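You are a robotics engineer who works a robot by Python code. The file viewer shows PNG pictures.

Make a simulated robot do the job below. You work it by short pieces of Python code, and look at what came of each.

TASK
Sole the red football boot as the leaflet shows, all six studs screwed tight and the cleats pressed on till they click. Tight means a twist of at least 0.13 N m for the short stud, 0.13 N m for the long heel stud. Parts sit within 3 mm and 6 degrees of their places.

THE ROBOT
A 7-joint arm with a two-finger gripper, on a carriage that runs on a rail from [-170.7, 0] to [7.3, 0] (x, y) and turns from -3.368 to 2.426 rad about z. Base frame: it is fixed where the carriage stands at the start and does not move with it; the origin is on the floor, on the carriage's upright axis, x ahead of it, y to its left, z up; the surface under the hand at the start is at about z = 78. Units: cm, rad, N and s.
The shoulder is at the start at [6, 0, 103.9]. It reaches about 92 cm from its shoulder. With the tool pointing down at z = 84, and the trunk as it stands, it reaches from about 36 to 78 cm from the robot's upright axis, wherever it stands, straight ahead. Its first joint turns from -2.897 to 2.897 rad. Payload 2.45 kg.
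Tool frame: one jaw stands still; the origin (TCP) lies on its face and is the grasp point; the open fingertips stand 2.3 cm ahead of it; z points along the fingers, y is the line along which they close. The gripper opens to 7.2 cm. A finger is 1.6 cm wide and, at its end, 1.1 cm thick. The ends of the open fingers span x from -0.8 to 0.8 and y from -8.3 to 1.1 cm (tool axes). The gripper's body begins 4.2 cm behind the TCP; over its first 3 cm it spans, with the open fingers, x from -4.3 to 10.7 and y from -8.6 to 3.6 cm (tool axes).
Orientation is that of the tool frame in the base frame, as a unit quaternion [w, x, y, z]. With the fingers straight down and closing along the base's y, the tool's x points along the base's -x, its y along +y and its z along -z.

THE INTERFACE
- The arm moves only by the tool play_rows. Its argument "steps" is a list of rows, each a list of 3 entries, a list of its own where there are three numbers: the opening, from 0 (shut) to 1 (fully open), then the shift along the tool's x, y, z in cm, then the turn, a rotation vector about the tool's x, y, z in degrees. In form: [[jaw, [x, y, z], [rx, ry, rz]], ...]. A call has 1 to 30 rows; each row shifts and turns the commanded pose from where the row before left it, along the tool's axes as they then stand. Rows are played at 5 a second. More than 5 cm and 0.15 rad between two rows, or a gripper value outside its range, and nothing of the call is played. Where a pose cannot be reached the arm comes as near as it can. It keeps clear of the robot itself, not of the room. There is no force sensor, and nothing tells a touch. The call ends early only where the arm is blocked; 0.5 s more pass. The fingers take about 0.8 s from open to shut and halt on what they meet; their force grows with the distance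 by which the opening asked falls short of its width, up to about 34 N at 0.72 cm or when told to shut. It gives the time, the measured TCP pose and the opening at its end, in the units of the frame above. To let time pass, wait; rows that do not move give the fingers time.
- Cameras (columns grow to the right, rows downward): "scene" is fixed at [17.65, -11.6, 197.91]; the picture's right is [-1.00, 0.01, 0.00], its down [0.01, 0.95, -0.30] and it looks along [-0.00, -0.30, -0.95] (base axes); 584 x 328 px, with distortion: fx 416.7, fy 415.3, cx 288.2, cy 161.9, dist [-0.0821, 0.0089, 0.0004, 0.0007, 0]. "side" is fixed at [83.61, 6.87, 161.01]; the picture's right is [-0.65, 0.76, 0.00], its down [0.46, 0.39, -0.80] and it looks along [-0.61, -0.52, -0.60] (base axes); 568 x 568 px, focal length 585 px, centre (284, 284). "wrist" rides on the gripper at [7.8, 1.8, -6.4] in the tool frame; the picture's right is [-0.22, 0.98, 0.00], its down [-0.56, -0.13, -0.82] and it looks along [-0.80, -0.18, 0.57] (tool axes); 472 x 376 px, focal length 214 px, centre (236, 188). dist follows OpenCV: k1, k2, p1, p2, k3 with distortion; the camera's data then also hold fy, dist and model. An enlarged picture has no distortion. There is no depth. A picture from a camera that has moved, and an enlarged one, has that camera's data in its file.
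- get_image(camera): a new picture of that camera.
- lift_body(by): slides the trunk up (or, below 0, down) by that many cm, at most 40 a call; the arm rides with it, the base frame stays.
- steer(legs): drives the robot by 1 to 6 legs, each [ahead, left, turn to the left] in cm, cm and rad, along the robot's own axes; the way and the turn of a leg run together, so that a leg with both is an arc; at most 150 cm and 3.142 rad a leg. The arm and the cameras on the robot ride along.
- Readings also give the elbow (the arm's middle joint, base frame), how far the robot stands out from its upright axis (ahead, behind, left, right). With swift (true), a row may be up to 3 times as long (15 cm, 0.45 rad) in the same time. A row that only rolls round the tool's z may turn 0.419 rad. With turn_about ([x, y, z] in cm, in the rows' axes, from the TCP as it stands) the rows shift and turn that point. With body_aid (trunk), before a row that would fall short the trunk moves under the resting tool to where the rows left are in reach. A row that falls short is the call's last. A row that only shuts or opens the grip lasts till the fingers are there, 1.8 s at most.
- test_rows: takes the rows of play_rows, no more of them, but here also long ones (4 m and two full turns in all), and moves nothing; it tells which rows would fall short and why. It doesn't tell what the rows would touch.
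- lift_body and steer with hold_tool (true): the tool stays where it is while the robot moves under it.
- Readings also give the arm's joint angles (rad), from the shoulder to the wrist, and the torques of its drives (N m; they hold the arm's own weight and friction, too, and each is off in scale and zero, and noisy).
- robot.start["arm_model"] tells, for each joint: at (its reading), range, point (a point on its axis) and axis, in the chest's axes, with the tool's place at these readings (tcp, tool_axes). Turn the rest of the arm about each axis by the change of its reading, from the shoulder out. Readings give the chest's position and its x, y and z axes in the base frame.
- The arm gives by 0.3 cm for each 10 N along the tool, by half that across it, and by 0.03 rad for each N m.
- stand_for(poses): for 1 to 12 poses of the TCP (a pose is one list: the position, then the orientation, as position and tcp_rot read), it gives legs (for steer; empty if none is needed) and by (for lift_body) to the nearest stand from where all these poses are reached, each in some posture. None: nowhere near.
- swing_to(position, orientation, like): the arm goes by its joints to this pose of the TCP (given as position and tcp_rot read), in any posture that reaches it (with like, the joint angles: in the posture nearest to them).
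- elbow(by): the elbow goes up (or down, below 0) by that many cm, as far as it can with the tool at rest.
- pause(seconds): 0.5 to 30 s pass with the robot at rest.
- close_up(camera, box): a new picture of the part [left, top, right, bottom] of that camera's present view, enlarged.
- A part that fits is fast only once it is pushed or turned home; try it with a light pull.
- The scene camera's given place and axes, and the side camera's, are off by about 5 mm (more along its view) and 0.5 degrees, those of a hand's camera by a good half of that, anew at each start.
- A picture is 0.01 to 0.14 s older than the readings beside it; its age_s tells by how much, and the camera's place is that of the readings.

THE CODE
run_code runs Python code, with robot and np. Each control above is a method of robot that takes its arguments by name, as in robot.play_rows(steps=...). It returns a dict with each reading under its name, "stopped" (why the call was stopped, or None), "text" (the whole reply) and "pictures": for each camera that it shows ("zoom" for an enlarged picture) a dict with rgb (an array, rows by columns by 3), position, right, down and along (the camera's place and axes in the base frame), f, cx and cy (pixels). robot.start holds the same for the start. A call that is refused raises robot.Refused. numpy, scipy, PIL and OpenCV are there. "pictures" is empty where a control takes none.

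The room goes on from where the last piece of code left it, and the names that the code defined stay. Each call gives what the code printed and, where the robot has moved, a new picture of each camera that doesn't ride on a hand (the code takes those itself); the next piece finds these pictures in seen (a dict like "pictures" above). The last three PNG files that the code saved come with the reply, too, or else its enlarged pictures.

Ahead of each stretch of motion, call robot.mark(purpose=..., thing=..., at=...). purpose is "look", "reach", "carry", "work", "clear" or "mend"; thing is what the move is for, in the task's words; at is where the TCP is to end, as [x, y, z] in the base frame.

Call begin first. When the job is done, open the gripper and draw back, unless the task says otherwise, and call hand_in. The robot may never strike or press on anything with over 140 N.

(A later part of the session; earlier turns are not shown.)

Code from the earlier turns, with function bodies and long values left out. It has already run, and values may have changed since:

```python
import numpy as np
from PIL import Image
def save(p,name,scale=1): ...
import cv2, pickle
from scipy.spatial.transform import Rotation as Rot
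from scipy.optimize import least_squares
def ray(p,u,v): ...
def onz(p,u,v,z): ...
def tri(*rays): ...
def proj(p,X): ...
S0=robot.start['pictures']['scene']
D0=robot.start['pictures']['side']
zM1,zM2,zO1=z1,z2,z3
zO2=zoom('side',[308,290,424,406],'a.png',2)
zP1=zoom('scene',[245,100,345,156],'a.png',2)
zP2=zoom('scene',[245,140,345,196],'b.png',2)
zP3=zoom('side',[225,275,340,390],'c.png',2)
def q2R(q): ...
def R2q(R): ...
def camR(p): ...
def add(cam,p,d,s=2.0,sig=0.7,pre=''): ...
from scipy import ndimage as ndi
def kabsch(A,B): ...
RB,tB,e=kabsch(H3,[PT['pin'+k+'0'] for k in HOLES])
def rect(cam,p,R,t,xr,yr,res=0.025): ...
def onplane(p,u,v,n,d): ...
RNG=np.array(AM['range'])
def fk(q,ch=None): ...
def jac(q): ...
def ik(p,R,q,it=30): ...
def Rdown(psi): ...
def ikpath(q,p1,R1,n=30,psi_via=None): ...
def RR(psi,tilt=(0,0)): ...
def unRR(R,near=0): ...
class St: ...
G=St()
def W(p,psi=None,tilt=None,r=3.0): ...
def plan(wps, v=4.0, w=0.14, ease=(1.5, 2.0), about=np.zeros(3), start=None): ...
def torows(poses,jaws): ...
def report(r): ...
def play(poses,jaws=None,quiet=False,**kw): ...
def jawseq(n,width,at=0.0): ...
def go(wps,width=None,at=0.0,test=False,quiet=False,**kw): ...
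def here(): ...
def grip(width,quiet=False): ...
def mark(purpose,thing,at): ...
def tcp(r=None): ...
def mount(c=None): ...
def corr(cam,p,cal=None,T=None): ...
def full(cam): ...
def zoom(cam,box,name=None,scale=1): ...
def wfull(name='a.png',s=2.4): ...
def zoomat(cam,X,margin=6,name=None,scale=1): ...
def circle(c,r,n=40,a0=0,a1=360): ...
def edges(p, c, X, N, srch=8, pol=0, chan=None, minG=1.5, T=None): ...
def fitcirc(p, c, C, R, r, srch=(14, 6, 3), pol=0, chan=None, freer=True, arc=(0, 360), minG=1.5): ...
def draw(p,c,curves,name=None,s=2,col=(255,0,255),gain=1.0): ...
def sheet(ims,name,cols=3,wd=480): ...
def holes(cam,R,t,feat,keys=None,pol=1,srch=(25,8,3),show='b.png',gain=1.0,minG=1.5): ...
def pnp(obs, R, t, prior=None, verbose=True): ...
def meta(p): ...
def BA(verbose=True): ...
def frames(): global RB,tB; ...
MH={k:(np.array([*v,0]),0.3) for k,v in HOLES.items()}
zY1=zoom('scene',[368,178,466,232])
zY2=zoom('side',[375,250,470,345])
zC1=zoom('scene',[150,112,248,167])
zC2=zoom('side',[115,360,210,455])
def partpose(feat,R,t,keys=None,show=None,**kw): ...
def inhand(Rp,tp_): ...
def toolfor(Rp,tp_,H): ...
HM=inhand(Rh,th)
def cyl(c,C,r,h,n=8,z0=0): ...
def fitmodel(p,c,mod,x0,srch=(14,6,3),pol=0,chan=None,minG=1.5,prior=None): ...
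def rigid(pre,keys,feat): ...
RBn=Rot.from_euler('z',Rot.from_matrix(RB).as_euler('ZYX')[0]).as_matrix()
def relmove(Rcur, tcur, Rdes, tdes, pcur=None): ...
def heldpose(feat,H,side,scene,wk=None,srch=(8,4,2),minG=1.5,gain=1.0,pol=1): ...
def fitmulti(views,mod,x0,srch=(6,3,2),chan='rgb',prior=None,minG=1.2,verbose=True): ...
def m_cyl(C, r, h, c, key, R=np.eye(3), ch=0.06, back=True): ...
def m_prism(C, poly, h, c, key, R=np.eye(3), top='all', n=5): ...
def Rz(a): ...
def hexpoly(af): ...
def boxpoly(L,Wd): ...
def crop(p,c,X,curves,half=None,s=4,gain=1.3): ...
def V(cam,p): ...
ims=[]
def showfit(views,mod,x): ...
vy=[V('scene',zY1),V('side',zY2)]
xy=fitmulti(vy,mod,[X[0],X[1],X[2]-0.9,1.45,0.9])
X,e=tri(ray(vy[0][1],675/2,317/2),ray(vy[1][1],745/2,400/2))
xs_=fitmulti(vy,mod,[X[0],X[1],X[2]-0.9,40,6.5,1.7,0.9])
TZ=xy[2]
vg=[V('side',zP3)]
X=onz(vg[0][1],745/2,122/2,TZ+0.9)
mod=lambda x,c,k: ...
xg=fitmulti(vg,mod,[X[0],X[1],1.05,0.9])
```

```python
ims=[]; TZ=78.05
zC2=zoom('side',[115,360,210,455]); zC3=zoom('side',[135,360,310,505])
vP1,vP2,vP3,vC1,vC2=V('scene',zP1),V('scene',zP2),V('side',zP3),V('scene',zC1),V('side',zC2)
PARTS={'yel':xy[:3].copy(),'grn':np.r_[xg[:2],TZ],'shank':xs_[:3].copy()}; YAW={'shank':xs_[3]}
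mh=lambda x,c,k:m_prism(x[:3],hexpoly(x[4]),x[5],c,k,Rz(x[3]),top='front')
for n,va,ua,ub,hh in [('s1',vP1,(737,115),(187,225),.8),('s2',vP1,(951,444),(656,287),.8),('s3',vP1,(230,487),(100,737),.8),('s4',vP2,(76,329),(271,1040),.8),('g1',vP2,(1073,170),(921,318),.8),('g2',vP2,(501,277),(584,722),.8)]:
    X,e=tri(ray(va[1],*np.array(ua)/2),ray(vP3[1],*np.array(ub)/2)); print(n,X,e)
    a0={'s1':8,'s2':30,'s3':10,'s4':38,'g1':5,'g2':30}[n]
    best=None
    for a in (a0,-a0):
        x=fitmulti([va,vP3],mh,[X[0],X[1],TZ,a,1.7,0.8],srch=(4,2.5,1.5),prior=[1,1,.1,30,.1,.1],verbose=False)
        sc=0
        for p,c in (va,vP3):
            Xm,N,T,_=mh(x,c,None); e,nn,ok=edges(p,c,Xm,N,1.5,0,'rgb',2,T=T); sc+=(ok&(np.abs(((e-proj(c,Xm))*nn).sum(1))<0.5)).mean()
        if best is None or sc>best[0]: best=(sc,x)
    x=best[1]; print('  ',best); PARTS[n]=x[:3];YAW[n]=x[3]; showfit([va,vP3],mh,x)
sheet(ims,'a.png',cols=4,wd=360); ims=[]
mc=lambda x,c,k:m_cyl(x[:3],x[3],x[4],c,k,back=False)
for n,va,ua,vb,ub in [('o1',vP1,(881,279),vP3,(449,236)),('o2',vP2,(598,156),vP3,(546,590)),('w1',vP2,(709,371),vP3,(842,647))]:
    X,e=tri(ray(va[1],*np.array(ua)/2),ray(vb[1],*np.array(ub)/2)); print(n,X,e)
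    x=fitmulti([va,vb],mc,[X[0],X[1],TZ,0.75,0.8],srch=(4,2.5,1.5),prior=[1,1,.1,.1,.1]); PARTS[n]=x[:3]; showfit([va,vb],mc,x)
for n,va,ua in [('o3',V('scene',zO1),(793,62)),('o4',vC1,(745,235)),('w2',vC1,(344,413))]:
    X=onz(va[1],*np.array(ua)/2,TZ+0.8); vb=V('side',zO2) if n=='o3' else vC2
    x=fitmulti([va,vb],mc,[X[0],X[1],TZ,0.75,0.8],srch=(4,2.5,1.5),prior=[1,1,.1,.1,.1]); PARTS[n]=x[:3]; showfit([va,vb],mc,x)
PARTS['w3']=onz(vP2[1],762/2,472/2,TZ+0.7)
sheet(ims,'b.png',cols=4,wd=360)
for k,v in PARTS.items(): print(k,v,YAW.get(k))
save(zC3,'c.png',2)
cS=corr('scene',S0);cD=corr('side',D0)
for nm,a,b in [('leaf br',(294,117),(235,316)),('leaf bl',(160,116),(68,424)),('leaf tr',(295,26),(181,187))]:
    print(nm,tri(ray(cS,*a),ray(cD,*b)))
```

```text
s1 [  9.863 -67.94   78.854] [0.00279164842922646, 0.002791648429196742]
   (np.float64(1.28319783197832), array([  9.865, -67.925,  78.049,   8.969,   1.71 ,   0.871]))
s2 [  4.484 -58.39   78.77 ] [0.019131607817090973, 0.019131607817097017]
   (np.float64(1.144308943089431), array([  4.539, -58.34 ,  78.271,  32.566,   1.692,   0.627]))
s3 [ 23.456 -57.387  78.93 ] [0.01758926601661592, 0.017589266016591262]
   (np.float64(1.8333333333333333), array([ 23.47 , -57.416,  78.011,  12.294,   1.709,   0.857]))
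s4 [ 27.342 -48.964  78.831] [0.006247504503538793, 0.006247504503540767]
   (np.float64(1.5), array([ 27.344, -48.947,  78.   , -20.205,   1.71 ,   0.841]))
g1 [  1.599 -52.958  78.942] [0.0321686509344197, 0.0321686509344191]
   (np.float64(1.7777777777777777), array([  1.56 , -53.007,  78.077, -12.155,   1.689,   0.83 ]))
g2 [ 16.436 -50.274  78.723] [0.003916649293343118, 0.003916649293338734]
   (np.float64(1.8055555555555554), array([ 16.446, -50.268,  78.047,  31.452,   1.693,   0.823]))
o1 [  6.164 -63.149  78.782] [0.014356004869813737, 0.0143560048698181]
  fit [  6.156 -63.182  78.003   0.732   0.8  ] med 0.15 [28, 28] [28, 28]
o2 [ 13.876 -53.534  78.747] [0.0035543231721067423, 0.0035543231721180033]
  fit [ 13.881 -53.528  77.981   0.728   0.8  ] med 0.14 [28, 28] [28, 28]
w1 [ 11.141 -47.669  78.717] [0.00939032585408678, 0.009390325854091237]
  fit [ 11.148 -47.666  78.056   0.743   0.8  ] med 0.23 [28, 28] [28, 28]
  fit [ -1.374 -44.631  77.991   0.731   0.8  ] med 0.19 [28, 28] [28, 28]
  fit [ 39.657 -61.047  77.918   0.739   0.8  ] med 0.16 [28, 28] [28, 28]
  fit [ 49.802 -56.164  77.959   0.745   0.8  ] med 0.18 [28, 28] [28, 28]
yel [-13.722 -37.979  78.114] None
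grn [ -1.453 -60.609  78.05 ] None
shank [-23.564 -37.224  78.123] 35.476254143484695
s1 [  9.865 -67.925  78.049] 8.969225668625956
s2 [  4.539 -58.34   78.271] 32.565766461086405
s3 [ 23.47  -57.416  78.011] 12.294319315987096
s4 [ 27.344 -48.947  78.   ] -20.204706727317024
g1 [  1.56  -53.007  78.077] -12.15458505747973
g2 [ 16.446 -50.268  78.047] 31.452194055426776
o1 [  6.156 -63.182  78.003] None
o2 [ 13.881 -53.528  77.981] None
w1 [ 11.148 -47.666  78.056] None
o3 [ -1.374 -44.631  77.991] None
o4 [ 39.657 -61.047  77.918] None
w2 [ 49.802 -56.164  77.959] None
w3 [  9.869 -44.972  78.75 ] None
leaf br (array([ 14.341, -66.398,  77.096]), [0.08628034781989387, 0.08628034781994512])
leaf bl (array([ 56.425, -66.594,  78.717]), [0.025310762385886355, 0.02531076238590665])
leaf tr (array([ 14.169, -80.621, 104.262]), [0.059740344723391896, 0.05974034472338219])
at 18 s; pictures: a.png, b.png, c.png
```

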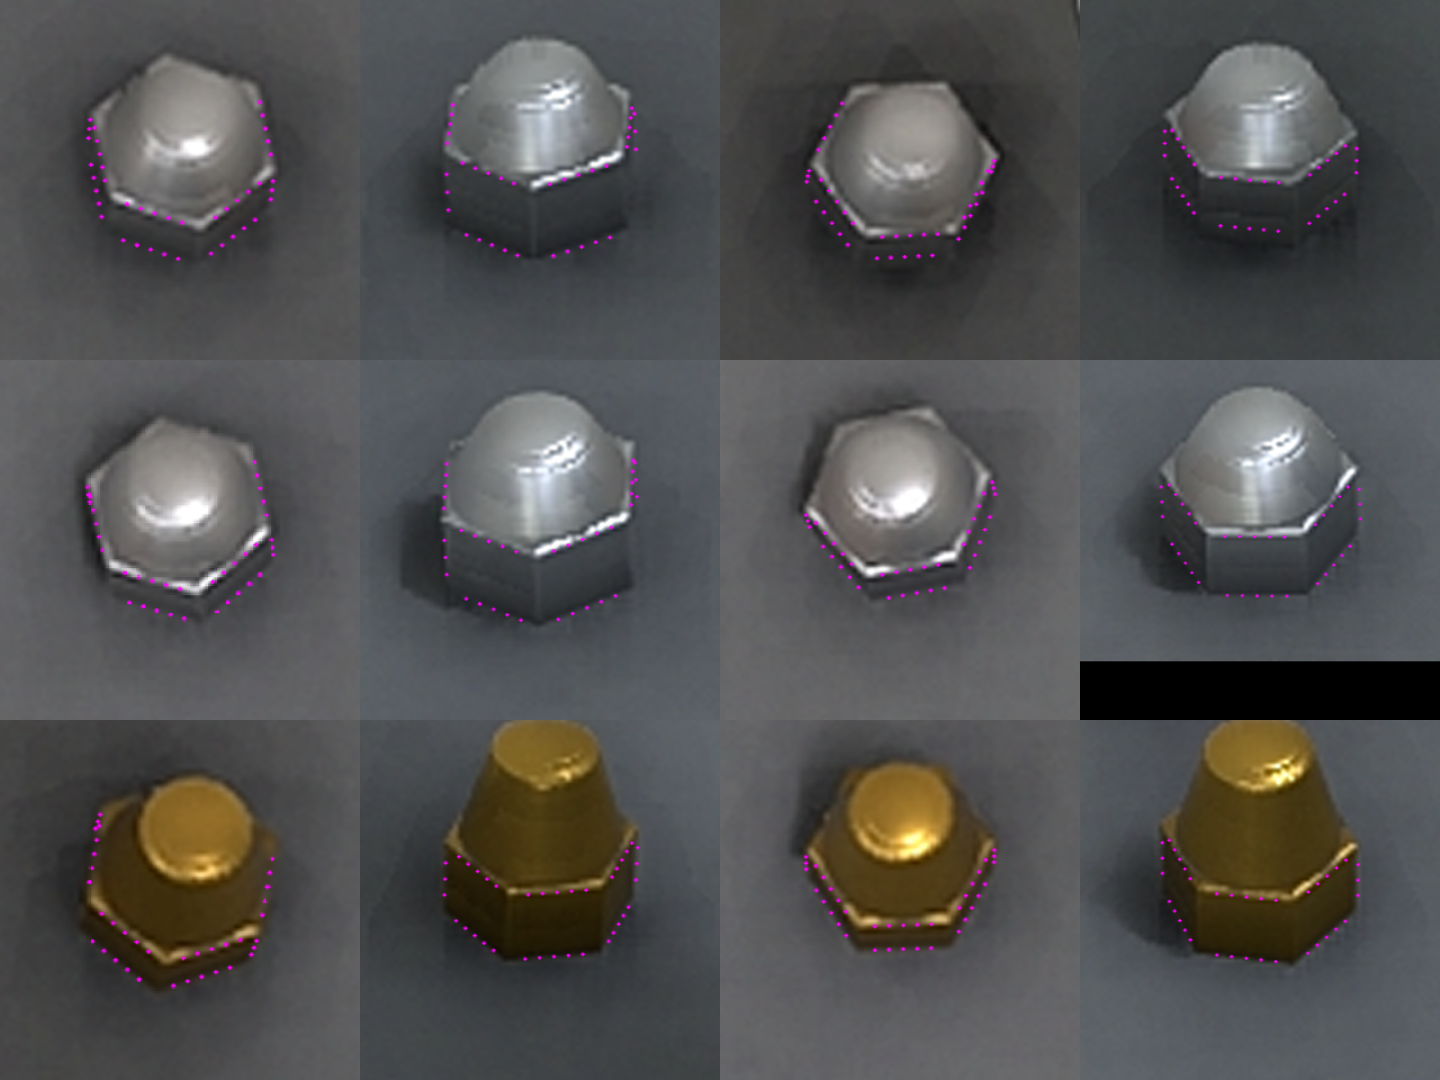

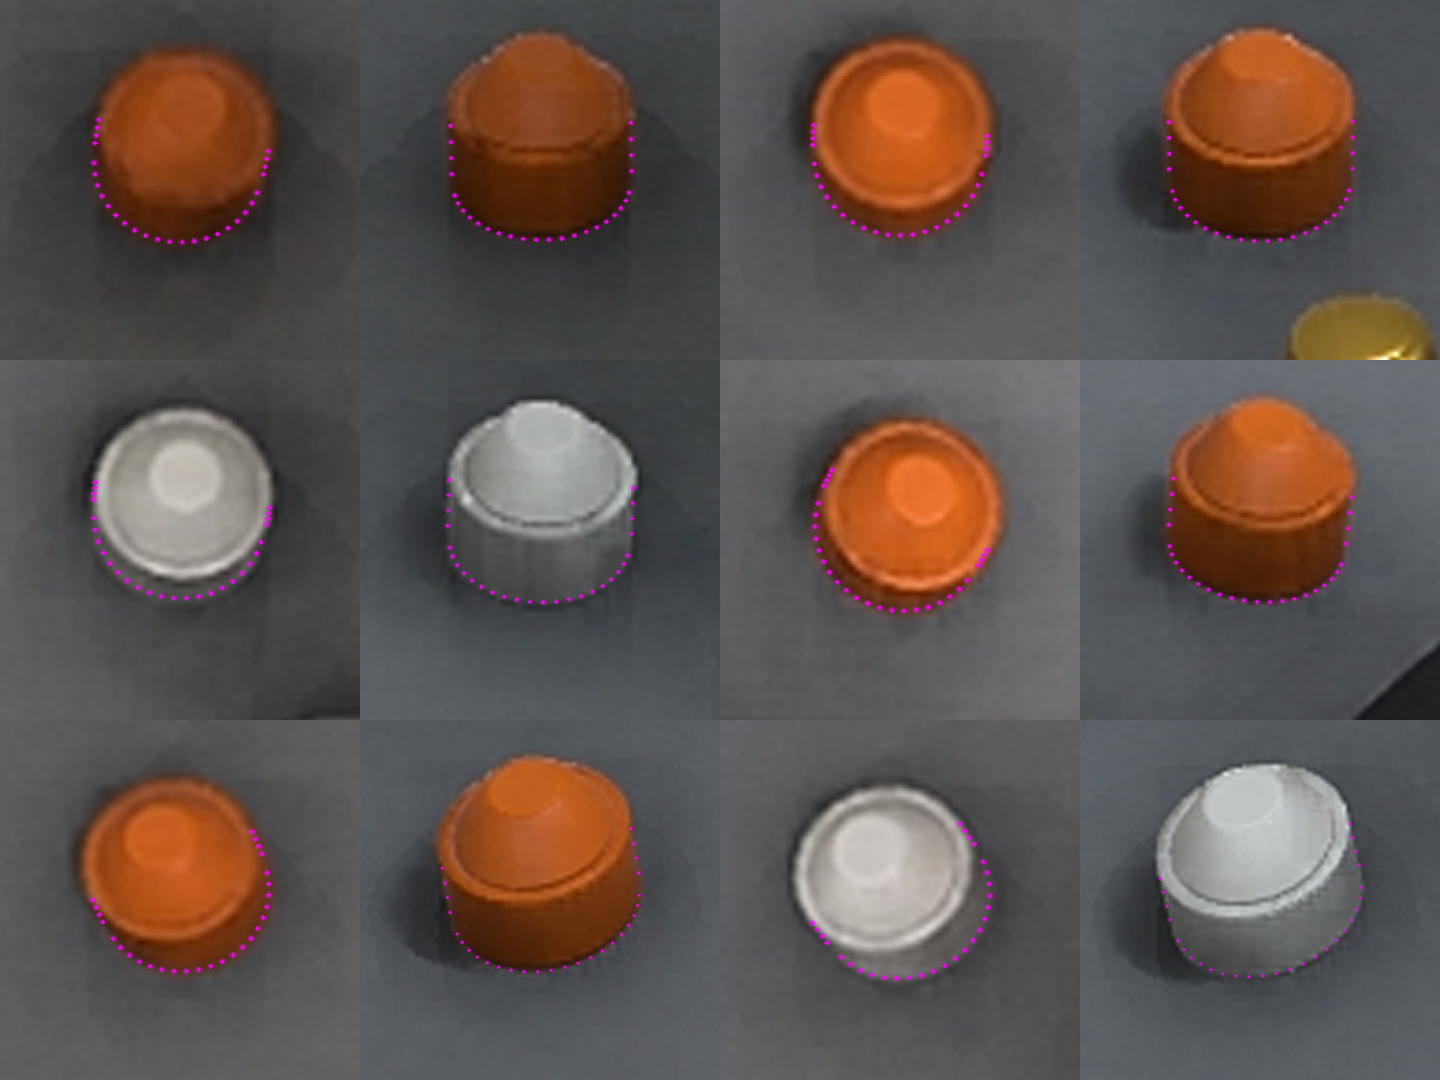

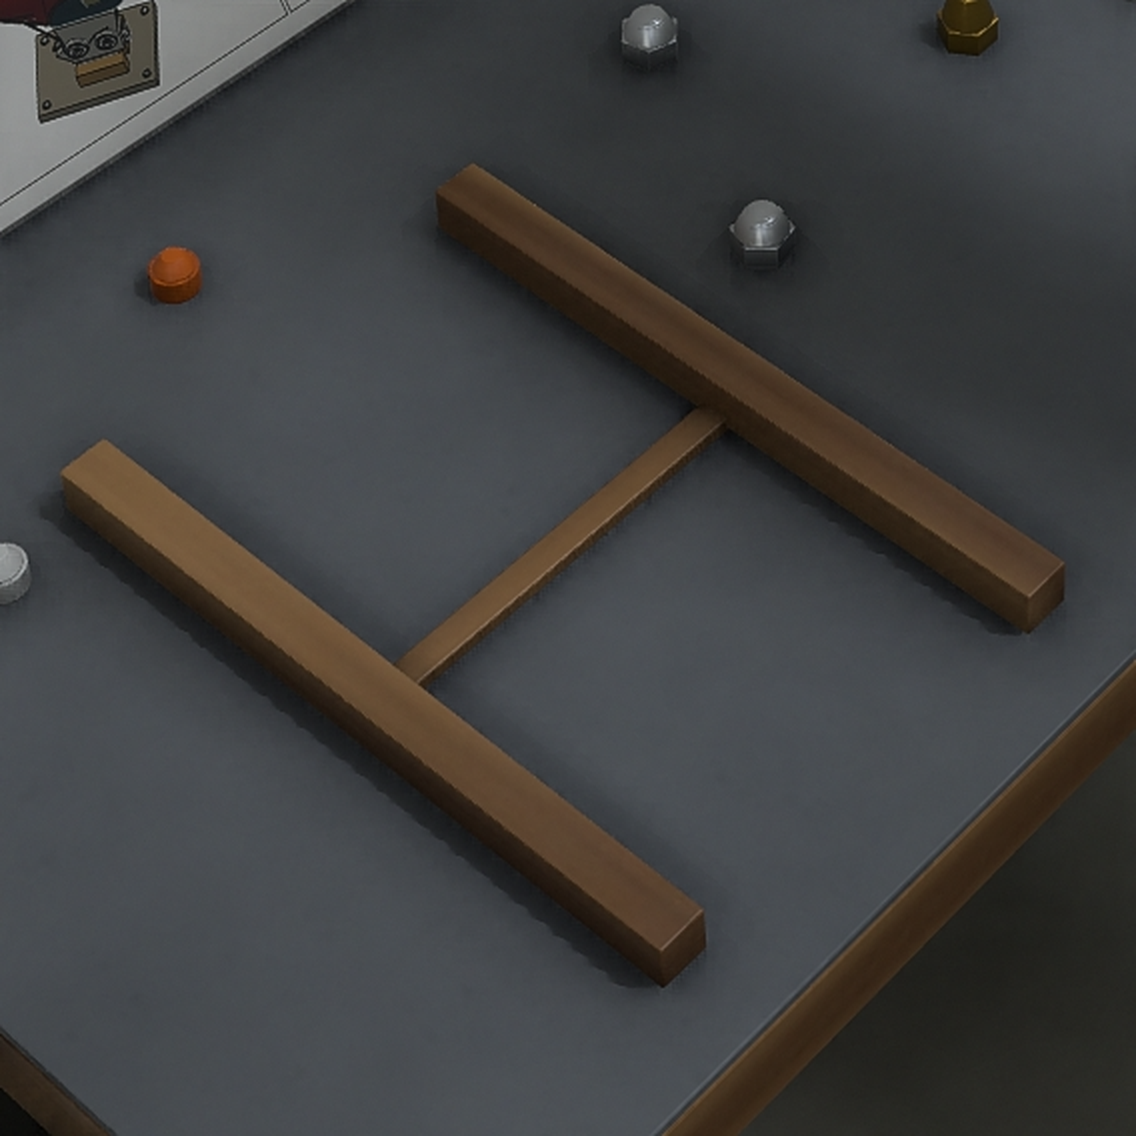

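```python
def armspheres(q,ch=None):
    p,R,pts,axs=fk(q,ch); S=[]
    sh,el,f0,wc=pts[1],pts[3],pts[4],pts[5]
    def seg(a,b,r0,r1,tag,n=7):
        for s in np.linspace(0,1,n): S.append((a+(b-a)*s,r0+(r1-r0)*s,tag))
    a4=axs[4]; e0=wc-a4*((wc-el)@a4)
    seg(sh,sh+axs[2]*((el-sh)@axs[2]),7.5,7,'upper')
    seg(el-axs[3]*2,el+axs[3]*2,7.5,7.5,'elbow',2)
    seg(e0,wc,6.5,6.0,'fore',10)
    seg(wc-axs[5]*2,wc+axs[5]*2,5.2,5.2,'wrist',3)
    seg(wc,p-R[:,2]*9,4.7,4.5,'flange',5)
    return S
def handpts(wd=3.0):
    P=[]
    def box(x,y,z,st=1.0):
        g=np.stack(np.meshgrid(*[np.linspace(a,b,max(2,int((b-a)/st)+1)) for a,b in (x,y,z)]),-1).reshape(-1,3); P.append(g)
    box((-2.6,2.6),(-8.6,3.6),(-8.2,-4.2)); box((-4.3,-2.6),(-2,2),(-8.2,-4.2)); box((7.2,10.7),(0,3.6),(-9,-5)); box((3,8),(0.5,2.5),(-10,-7.5))
    n=sum(len(a) for a in P)
    box((-.8,.8),(0,1.1),(1.5,2.3),.4); box((-.8,.8),(-wd-1.1,-wd),(1.5,2.3),.4);box((-.8,.8),(0,1.42),(-4.2,1.3),.5); box((-.8,.8),(-wd-1.42,-wd),(-4.2,1.3),.5)
    return np.vstack(P),n
def overlay(cam,pic,r,s=2):
    c=corr(cam,pic); im=cv2.resize(pic['rgb'],None,fx=s,fy=s,interpolation=cv2.INTER_CUBIC)
    for X,rad,tag in armspheres(np.array(r['joint angles'])):
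        uv=proj(c,X)[0]*s; d=np.linalg.norm(X-c['position']); cv2.circle(im,tuple(int(a) for a in uv),int(c['f']*s*rad/((X-c['position'])@c['along'])),(255,0,255),1,cv2.LINE_AA)
    p,R=tcp(r); P,n=handpts(r['width'])
    for u in proj(c,P@R.T+p)*s: cv2.circle(im,tuple(int(a) for a in u),1,(255,255,0),-1)
    return im
print(fk(np.array(G.last['joint angles']))[0],G.last['position'])
z=zoom('side',[300,30,568,298]); Image.fromarray(overlay('side',z,G.last)).save('a.png')
z=zoom('scene',[200,40,530,225]); Image.fromarray(overlay('scene',z,G.last)).save('b.png')
Image.fromarray(overlay('scene',S0,robot.start,4)[500:1300,1500:2336]).save('c.png')
```

```text
[ -4.908 -51.512 103.009] [-4.92, -51.47, 103.1]
at 18 s; pictures: a.png, b.png, c.png
```

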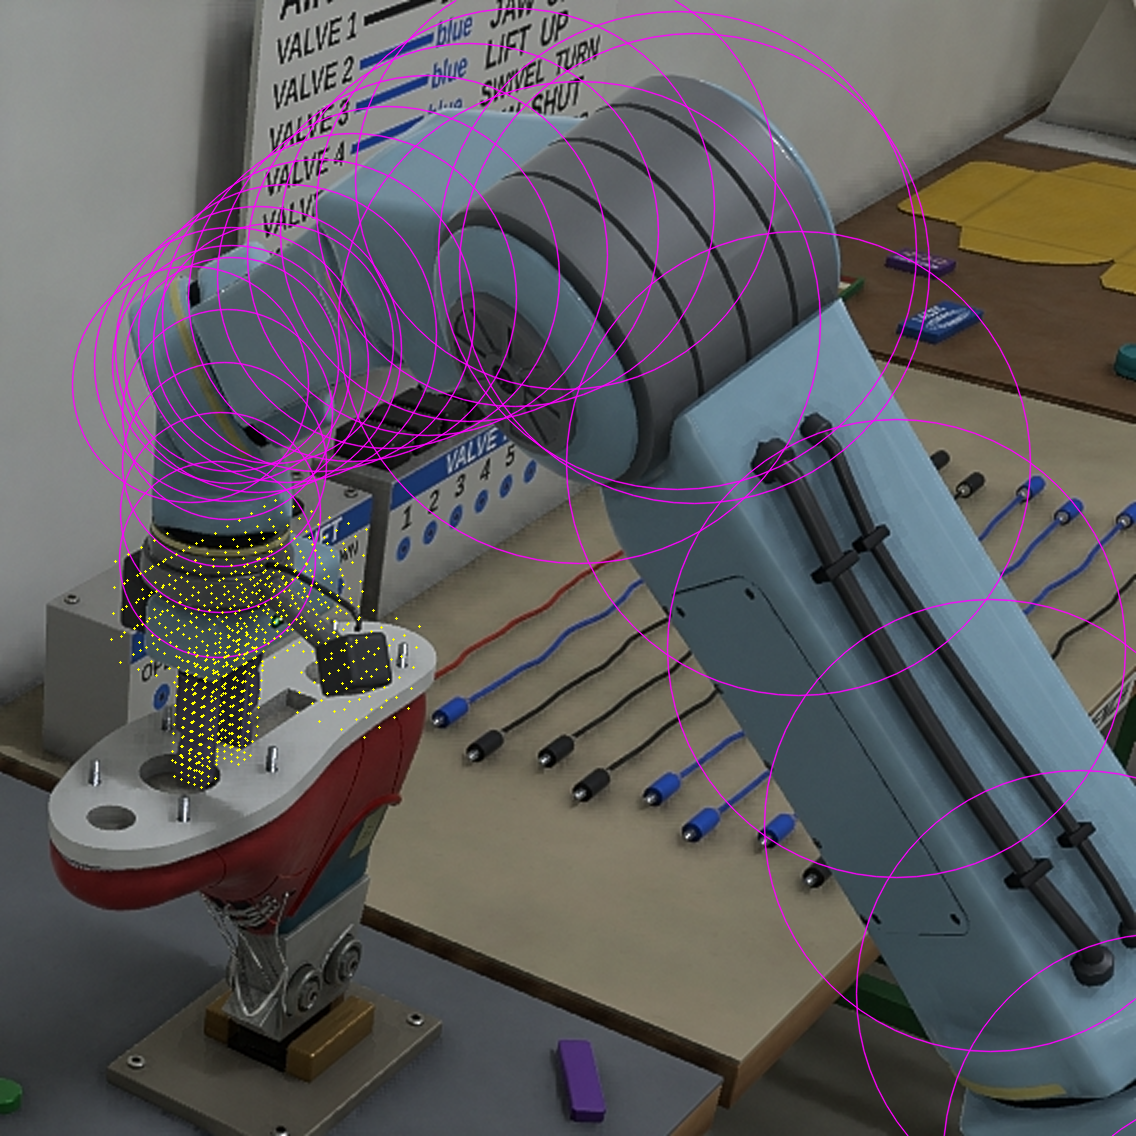

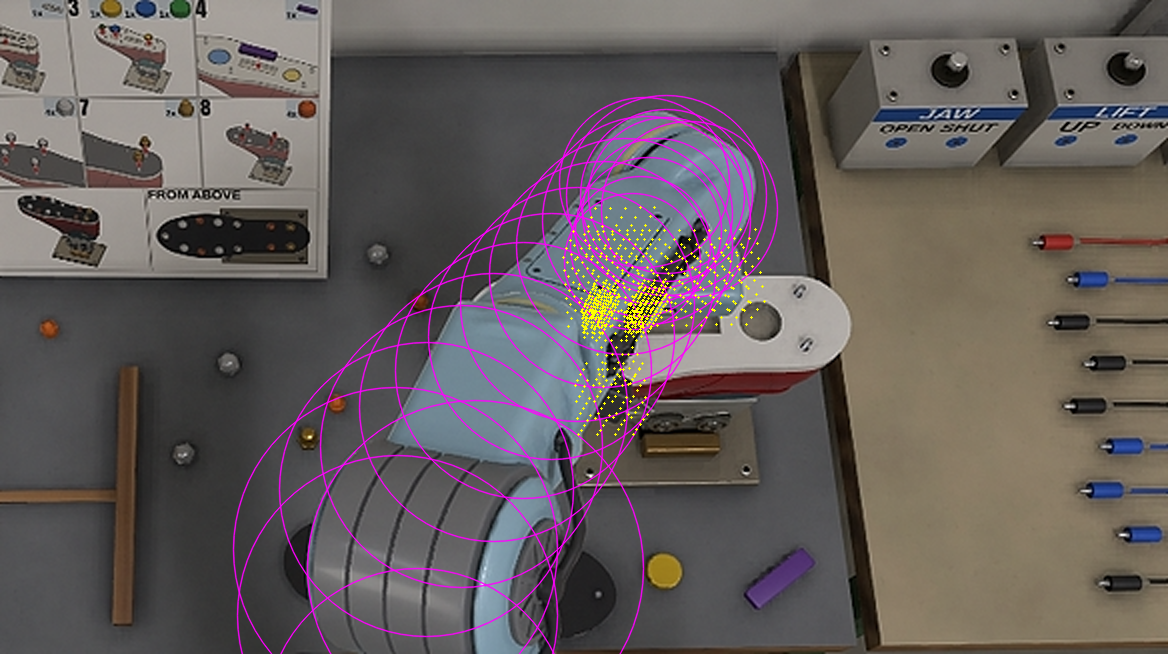

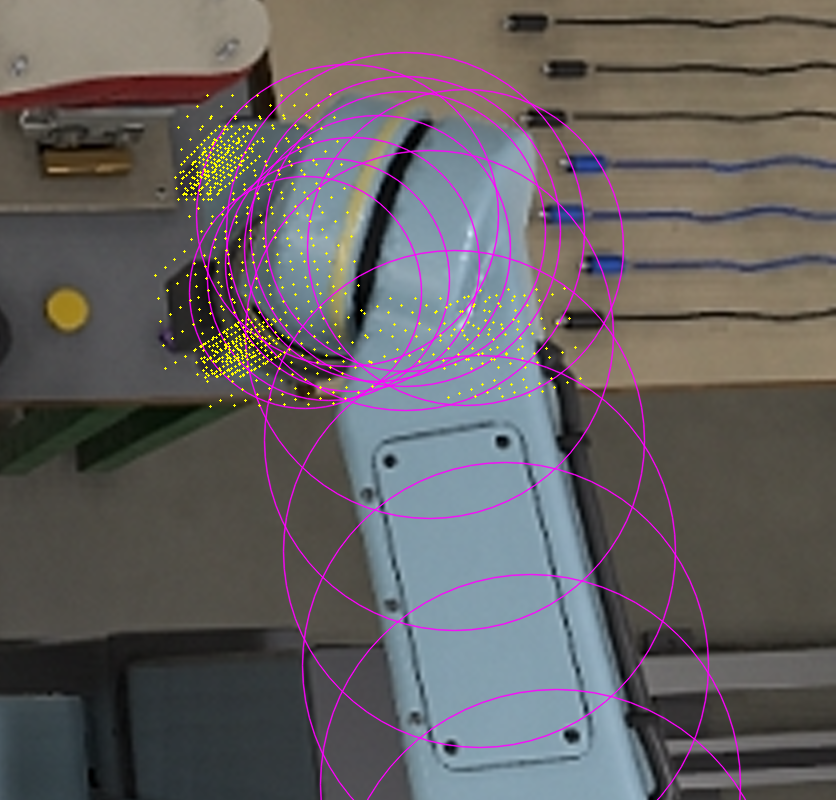

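```python
from scipy.spatial import cKDTree
TZ=78.0
OUTX=np.array([-3.56,-3.3,-3,-2,-1,0,1,4,6,7,8,9,10,11,12,13,14,15,16,17,18,19,20,21,22,23,24,24.4,24.6])+0.05
OUTW=np.array([0,1.35,1.93,2.92,3.41,3.56,3.58,3.58,3.63,3.67,3.76,3.9,4.1,4.31,4.49,4.66,4.8,4.86,4.82,4.71,4.54,4.34,4.09,3.79,3.4,2.73,1.65,0.9,0])
def mkobst(top):
    P=[]
    for x in np.arange(-3.6,24.9,0.5):
        w_=np.interp(x,OUTX,OUTW)+0.35; X=x+tB[0]
        zl=np.interp(X,[-23.5,-18,-17,-5,-4,-2,3,5.5],[93,90,78,78,88,94.5,96.5,97.5])
        for z in np.r_[np.arange(zl,top,0.7),top]:
            ww=w_ if z>92 else min(w_,3.6)
            for y in np.linspace(-ww,ww,9): P.append([X,tB[1]+y,z])
    for x in np.arange(-19,-3,0.7):
        for y in np.arange(-57.6,-45.2,0.7): P.append([x,y,79.2])
    nb=len(P)
    for x in np.arange(14.2,56.6,0.8):
        for s in np.linspace(0,1,36): P.append([x,-66.2-14.4*s,78+26.5*s])
    for x in np.arange(-70,-31,1.):
        for y in np.arange(-84,-71,1.): P.append([x,y,92])
    return cKDTree(np.array(P)),nb
OBST,NB=mkobst(102.0)
def armspheres(q,ch=None):
    p,R,pts,axs=fk(q,ch); S=[]
    sh,el,f0,wc=pts[1],pts[3],pts[4],pts[5]
    def seg(a,b,r0,r1,tag,n=7):
        for s in np.linspace(0,1,n): S.append((a+(b-a)*s,r0+(r1-r0)*s,tag))
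    a4=axs[4]; e0=wc-a4*((wc-el)@a4)
    seg(sh,sh+axs[2]*((el-sh)@axs[2]),7,6.5,'upper')
    seg(el-axs[3]*2,el+axs[3]*2,6.8,6.8,'elbow',2)
    seg(e0,wc,6.0,5.0,'fore',14)
    seg(wc-axs[5]*1.7,wc+axs[5]*1.7,4.8,4.8,'wrist',3)
    seg(wc,p-R[:,2]*9,4.2,4.0,'flange',6)
    return S
def clearance(q,wd=3.0,pose=None):
    out={}
    S=armspheres(q); d=OBST.query(np.array([s[0] for s in S]))[0]
    for s,di in zip(S,d): out[s[2]]=min(out.get(s[2],99),di-s[1],s[0][2]-s[1]-TZ if s[0][1]<-27 else 99)
    p,R=pose if pose is not None else fk(q)[:2]; P,n=handpts(wd); X=P@R.T+p
    out['body']=min(OBST.query(X[:n])[0].min(),X[:n,2].min()-TZ); out['fing']=OBST.query(X[n:])[0].min()
    return out
def check(ps,q=None,wd=3.0,verbose=True):
    q=np.array(G.last['joint angles']) if q is None else q; worst={}; Q=[]
    for i,(p,psi,t) in enumerate(ps):
        q=ik(p,RR(psi,t),q); Q.append(q)
        for k,v in clearance(q,wd).items():
            if v<worst.get(k,(99,))[0]: worst[k]=(round(float(v),1),i)
    Q=np.array(Q)
    if verbose: print(len(ps),'rows',worst,'\n   q end',q,'lim margin',np.round(np.minimum(Q-RNG[:,0],RNG[:,1]-Q).min(0),2))
    return q
def tcpfor(C,half,tip,psi,tilt=(0,0),gap=0.0,dx=0.0):
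    # TCP for a part whose axis stands at C (its base), the fingertips' centre 'tip' above that base
    R=RR(psi,tilt); return np.array(C,float)+[0,0,tip]+R@[dx,half+gap,-2.3]
pg=tcpfor(PARTS['yel']*[1,1,0]+[0,0,TZ],1.49,0.45,-90,gap=0.22)
p0=G.p+[0.15,0,0]
wps=[W(p0,r=0),W(p0+[0,0,5.5],r=3),W([pg[0]+1,pg[1]+1,p0[2]+4.5],-90,(0,0),r=8),W(pg+[0,0,6],r=2),W(pg+[0,0,2.5])]
ps=go(wps,test=True); q=check(ps); print(pg)
```

```text
13 every row is in reach
13 rows {'upper': (28.4, 12), 'elbow': (25.0, 12), 'fore': (4.4, 12), 'wrist': (3.1, 11), 'flange': (5.2, 12), 'body': (4.8, 11), 'fing': (0.1, 0)} 
   q end [ 1.665  0.782 -0.448  2.149  0.772  0.468 -1.391] lim margin [1.2  1.28 1.7  0.41 2.09 1.52 1.61]
[-12.012 -37.979  80.75 ]
at 18 s; pictures: scene, side
```

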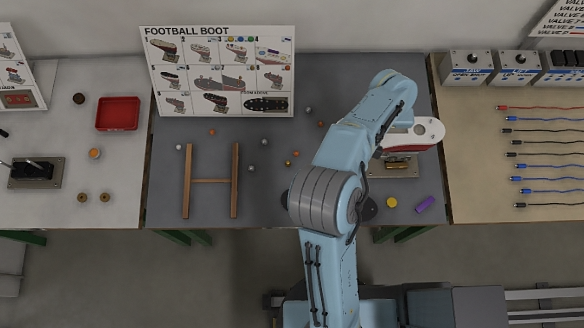

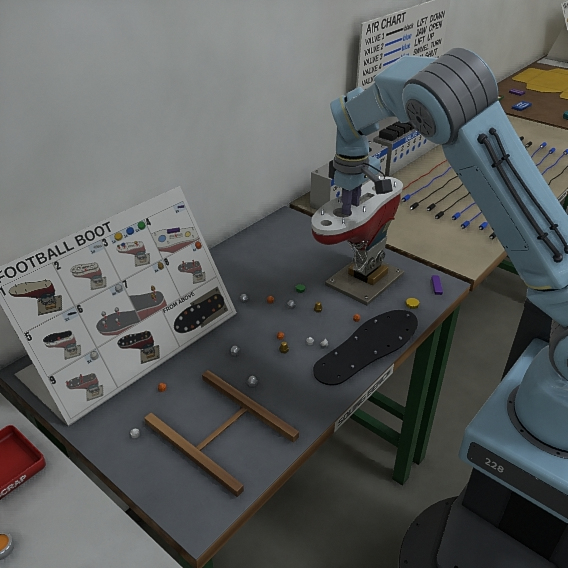

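```python
def seg(wps,start=None,**kw): return plan(wps,start=start,**kw)
def release(width,back,up=1.6,thing='',v=0.9):
    # open, step the still jaw off the part, and rise straight
    R=RR(G.psi,G.tilt); p1=G.p+R@[0,back,0]
    mark('clear',thing,p1+[0,0,up])
    ps=[here(),(p1,G.psi,G.tilt.copy())]; 
    return ps,[width/7.2]*2,(p1,G.psi,G.tilt.copy())
ps,js,s=release(3.8,0.15,thing='midsole')
ps+=seg([W(s[0]+[0,0,1.5])],s,v=0.8,ease=(1,0)); play(ps,[3.8/7.2]*len(ps),quiet=True)
mark('reach','yellow pad',pg)
go([W(G.p+[0,0,4.5],r=3),W([pg[0]+1,pg[1]+1,p0[2]+4.5],-90,(0,0),r=8),W(pg+[0,0,6],r=2),W(pg+[0,0,2.0])],v=3.5)
wfull()
z=zoomat('wrist',PARTS['yel']+np.array([[-1.6,-1.6,0],[1.6,1.6,1],[-1.6,1.6,0],[1.6,-1.6,1]])); vw=[V('wrist',z)]
ims=[]; mod=lambda x,c,k:m_cyl(x[:3],x[3],x[4],c,k)
x=fitmulti(vw,mod,[*PARTS['yel'][:2],TZ,1.49,0.9],prior=[1,1,.01,1,1],srch=(8,4,2)); showfit(vw,mod,x)
x=fitmulti(vw+vy,mod,x,srch=(4,2)); showfit(vw+vy,mod,x); sheet(ims,'b.png',cols=2)
```

```text
t 23.1 pos [-12.02 -38.26  82.71] err [-0.01 -0.28 -0.04] rot err [ 0.24 -0.24 -0.08] w 3.85 stopped None
   q [1.679, 0.792, -0.431, 2.142, 0.766, 0.461, -1.381] tq [0.79, -21.49, -2.92, -4.01, 0.01, -0.27, 0.06] elbow [0.93, -30.87, 129.59] chest [0.07, 0.02, 103.83]
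  fit [-13.775 -38.139  78.      1.522   0.79 ] med 0.16 [48] [48]
  fit [-13.704 -37.985  78.215   1.491   0.781] med 0.35 [48, 48, 48] [48, 48, 48]
at 23 s; pictures: scene, side, a.png, b.png
```

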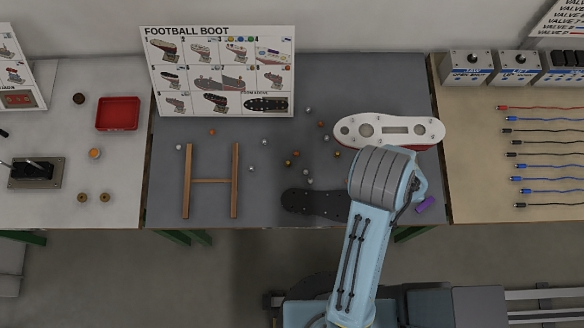

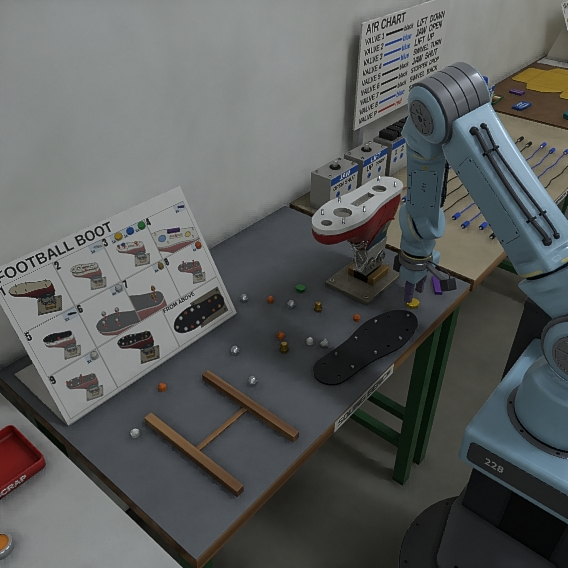

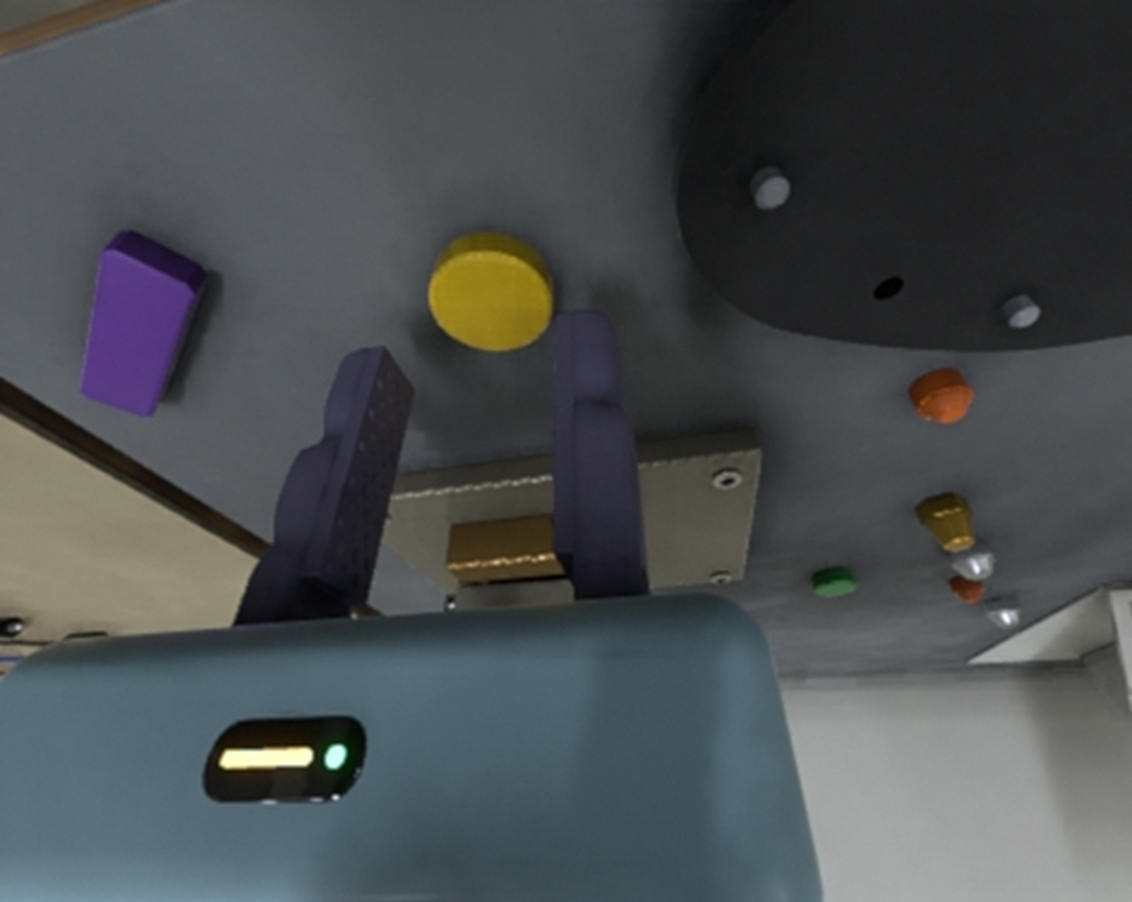

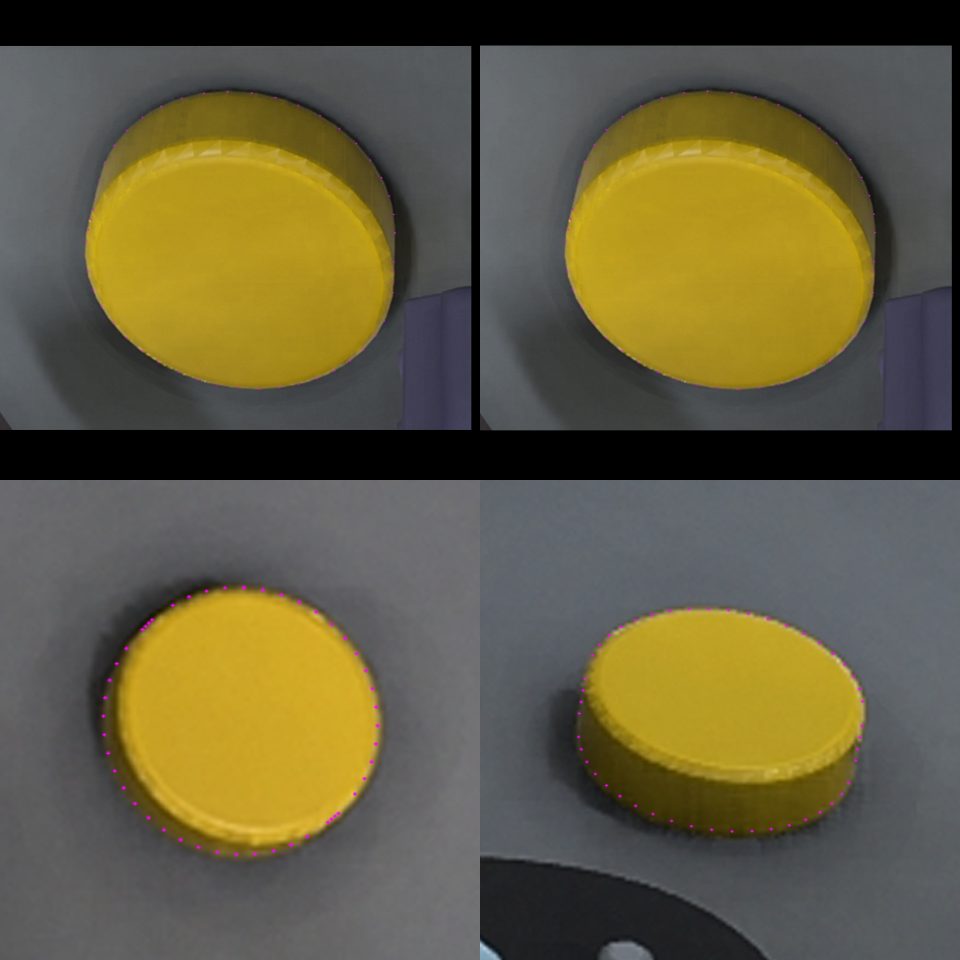

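```python
from scipy.spatial import ConvexHull
def lathe(prof,n=48):
    a=np.linspace(0,2*np.pi,n,endpoint=False); return np.array([[r*np.cos(t),r*np.sin(t),z] for r,z in prof for t in a])
def rounded(r,h,c,z0=0):
    k=c*(1-np.sqrt(.5)); return [(r-c,z0),(r-k,z0+k),(r,z0+c),(r,z0+h-c),(r-k,z0+h-k),(r-c,z0+h)]
def chamf(r,h,c,z0=0): return [(r-c,z0),(r,z0+c),(r,z0+h-c),(r-c,z0+h)]
def prism(poly,z0,z1): return np.array([[*p,z] for p in poly for z in (z0,z1)])
def fingerboxes(wd,m=0.06):
    return [((-.8-m,-0.03-m,-4.5),(.8+m,1.45+m,2.3+m)),((-.8-m,-wd-1.45-m,-4.5),(.8+m,-wd+0.03+m,2.3+m)),((-4.3,-8.6,-12),(2.7,3.6,-4.1))]
def occluded(c,X,T,wd,extra=()):
    p,R=T; o=R.T@(c['position']-p); Y=(X-p)@R; d=Y-o; occ=np.zeros(len(X),bool)
    for lo,hi in list(fingerboxes(wd))+list(extra):
        with np.errstate(divide='ignore',invalid='ignore'):
            t0=(np.array(lo)-o)/d;t1=(np.array(hi)-o)/d
        tn=np.minimum(t0,t1).max(1);tf=np.maximum(t0,t1).min(1); occ|=(tn<tf)&(tn<1.0)&(tf>0)
    return occ
def silkey(clouds,c,n=70):
    # clouds: list of world point clouds (convex); returns index pairs, weights and image normals of the outer outline
    UV=[proj(c,P) for P in clouds]; H=[ConvexHull(u) for u in UV]; off=np.r_[0,np.cumsum([len(P) for P in clouds])]
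    tot=sum(h.area for h in H); I=[];J=[];Lm=[];Nn=[]
    for k,(u,h) in enumerate(zip(UV,H)):
        v=h.vertices; e=u[np.roll(v,-1)]-u[v]; L=np.linalg.norm(e,axis=1); S=np.r_[0,np.cumsum(L)]
        for s in np.arange(0.5,S[-1]/tot*n)*tot/n:
            i=min(np.searchsorted(S,s)-1,len(v)-1); lam=(s-S[i])/L[i]; pt=u[v[i]]+lam*e[i]
            if any((H[m].equations@np.r_[pt,1]).max()<1.0 for m in range(len(H)) if m!=k): continue
            I.append(off[k]+v[i]);J.append(off[k]+v[(i+1)%len(v)]);Lm.append(lam);Nn.append([e[i,1]/L[i],-e[i,0]/L[i]])
    return np.array(I),np.array(J),np.array(Lm)[:,None],np.array(Nn)
def edges2(p,uv,n,srch,chan='rgb',pol=0,minG=1.0):
    if '_g' not in p: p['_g']=cv2.GaussianBlur(p['rgb'].astype('float32'),(0,0),0.8)
    g=p['_g'] if isinstance(chan,str) else p['_g']@np.array(chan,'float32')
    s=np.arange(-srch,srch+0.01,0.25); tt=np.c_[-n[:,1],n[:,0]]; prof=0
    for d in (-1.2,0,1.2):
        U=(uv[:,None]+s[None,:,None]*n[:,None]+d*tt[:,None]-0.5).astype('float32')
        prof=prof+cv2.remap(g,U[...,0],U[...,1],cv2.INTER_CUBIC,borderMode=cv2.BORDER_REPLICATE)/3
    gr=np.gradient(ndi.gaussian_filter1d(prof,2,axis=1,mode='nearest'),0.25,axis=1)
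    gr=np.linalg.norm(gr,axis=2)/np.sqrt(3) if gr.ndim==3 else (np.abs(gr) if pol==0 else gr*pol)
    gw=gr*(1-0.3*(s/srch)**2); k=np.clip(gw.argmax(1),1,len(s)-2); i=np.arange(len(k)); a,b,cc=gr[i,k-1],gr[i,k],gr[i,k+1]
    off=s[k]+0.25*np.clip((a-cc)/(2*(a-2*b+cc)-1e-9),-1,1)
    ok=(b>minG)&(k>1)&(k<len(s)-2)&(uv[:,0]>2)&(uv[:,1]>2)&(uv[:,0]<g.shape[1]-2)&(uv[:,1]<g.shape[0]-2)
    return uv+off[:,None]*n,ok
def fitsil(views,shape,x0,prior,srch=(0.3,0.12,0.06),chan='rgb',pol=0,minG=1.0,show=True,keep=None,verbose=True):
    # views: (pic, cam, occluder or None); shape(x) -> list of world clouds; search widths in cm
    x0=np.array(x0,float);x=x0.copy();prior=np.array(prior,float)
    for s in srch:
        D=[];cl=shape(x);P=np.vstack(cl)
        for vw_ in views:
            p,c=vw_[:2]; I,J,L,n=silkey(cl,c); X=P[I]*(1-L)+P[J]*L; pxcm=c['f']/((X.mean(0)-c['position'])@c['along'])
            e,ok=edges2(p,proj(c,X),n,max(1.75,s*pxcm),chan,pol,minG)
            if len(vw_)>2 and vw_[2] is not None: ok&=~occluded(c,X,*vw_[2])
            if keep is not None: ok&=keep(X,x,c)
            D.append((c,I[ok],J[ok],L[ok],e[ok],n[ok],1.0 if p.get('cam')!='wrist' else 0.5,len(ok)))
        def f(y):
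            P=np.vstack(shape(y))
            return np.concatenate([((proj(c,P[I]*(1-L)+P[J]*L)-e)*n).sum(1)*w_ for c,I,J,L,e,n,w_,_ in D if len(I)]+[(y-x0)/prior*0.7])
        so=least_squares(f,x,loss='cauchy',f_scale=max(0.5,s*6),x_scale=np.minimum(prior,1)); x=so.x
    if verbose: print('  fit',x,'med',round(float(np.median(np.abs(so.fun))),2),[(len(d[1]),d[-1]) for d in D])
    if show:
        P=np.vstack(shape(x))
        for vw_,(c,I,J,L,e,n,_,_) in zip(views,D):
            ims.append(crop(vw_[0],c,P,[P[I]*(1-L)+P[J]*L] if len(I) else [],s=2 if vw_[0].get('cam')=='wrist' else 4))
    return x
def meta(p): return {k:v for k,v in p.items() if k not in('rgb','_g')}
ims=[]
for fn in (rounded,chamf):
    x=fitsil(vw+vy,lambda x:[lathe(fn(x[3],x[4],x[5]))+x[:3]],[-13.72,-38,78.1,1.5,0.9,0.1],[1,1,1,1,1,0.03],show=False)
    x=fitsil(vw,lambda x:[lathe(fn(x[3],x[4],x[5]))+x[:3]],[-13.72,-38,78.1,1.5,0.9,0.1],[1,1,1,0.001,1,0.03])
# midsole as it lies
Rm,tm=RBn.copy(),tB+[0,0,1.0]
hs=holes('side',Rm,tm,MH,['yel','blu','grn'],srch=(4,2),show=None); hc=holes('scene',Rm,tm,MH,['yel','blu','grn'],srch=(4,2),show=None)
sheet(ims,'a.png',cols=2)
```

```text
fit [-13.711 -37.996  78.139   1.481   0.886   0.089] med 0.35 [(70, 70), (70, 70), (70, 70)]
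  fit [-13.756 -38.095  78.079   1.5     0.766   0.008] med 0.07 [(70, 70)]
  fit [-13.71  -37.995  78.119   1.478   0.945   0.094] med 0.34 [(70, 70), (70, 70), (70, 70)]
  fit [-13.756 -38.097  77.983   1.5     0.954   0.1  ] med 0.07 [(70, 70)]
side yel [-0.022  0.084  0.   ] 1.545 0.04 48
side blu [-0.011  0.099  0.   ] 1.947 0.05 48
side grn [-0.009  0.101  0.   ] 1.146 0.04 48
scene yel [-0.05   0.076  0.   ] 1.545 0.05 48
scene blu [-0.086  0.082  0.   ] 1.946 0.06 48
scene grn [-0.093  0.089  0.   ] 1.147 0.04 48
at 23 s; pictures: a.png
```

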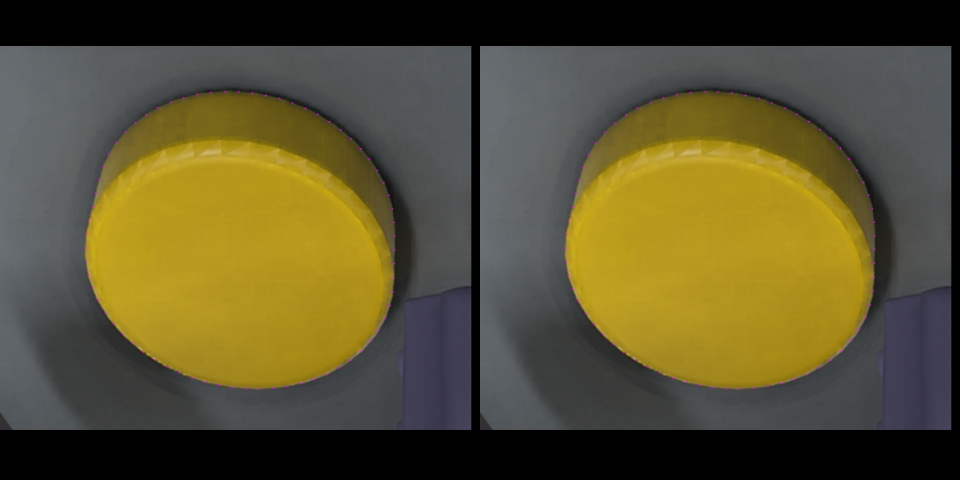

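```python
def padshape(r): return lathe(chamf(r,0.95,0.1))
PADR={'yel':1.5,'blu':1.9,'grn':1.1}
C=x[:3].copy(); p,R=tcp()
tgt=tcpfor(C,1.5,0.45,-90,gap=0.12); d=tgt-p
go([W(G.p+d*[1,1,0.4],r=0.5),W(G.p+d)],v=1.0,quiet=True)
grip(2.55)
TM=tB+[-0.04,0.07,0.98]
def hole(k): return TM+RBn@MH[k][0]
ph=tcpfor(hole('yel')+[0,0,0.5],1.47,0.45,-90)
mark('carry','yellow pad',ph-[0,0,0.9])
wps=[W(G.p+[0,0,3],r=1),W([G.p[0]-1,G.p[1],ph[2]+5],r=8),W(ph+[0,0,4],r=3),W(ph)]
ps=plan(wps); check(ps)
go(wps,v=3.5,ease=(2,3))
wfull()
```

```text
t 24.9 pos [-12.13 -37.79  80.65] err [-0.    0.03 -0.12] rot err [ 0.16 -0.16 -0.08] w 2.88 stopped None
   q [1.731, 0.827, -0.368, 2.143, 0.827, 0.394, -1.415] tq [0.5, -21.16, -2.79, -4.12, -0.05, -0.19, 0.07] elbow [-0.34, -31.78, 128.68] chest [0.07, 0.03, 103.83]
13 rows {'upper': (27.7, 0), 'elbow': (24.2, 0), 'fore': (4.6, 0), 'wrist': (3.3, 0), 'flange': (5.4, 0), 'body': (5.0, 1), 'fing': (0.6, 12)} 
   q end [ 1.498  0.693 -0.76   1.505  0.122  1.354 -1.164] lim margin [1.16 1.26 1.7  0.41 2.07 1.43 1.61]
t 28.2 pos [-15.21 -51.43 104.82] err [-0.14 -0.   -0.08] rot err [ 0.08 -0.08 -0.16] w 2.88 stopped None
   q [1.503, 0.693, -0.754, 1.504, 0.12, 1.353, -1.161] tq [0.07, -22.79, -5.11, -8.42, -0.15, -0.25, 0.14] elbow [5.55, -28.15, 133.51] chest [0.07, 0.02, 103.88]
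at 28 s; pictures: scene, side, a.png
```

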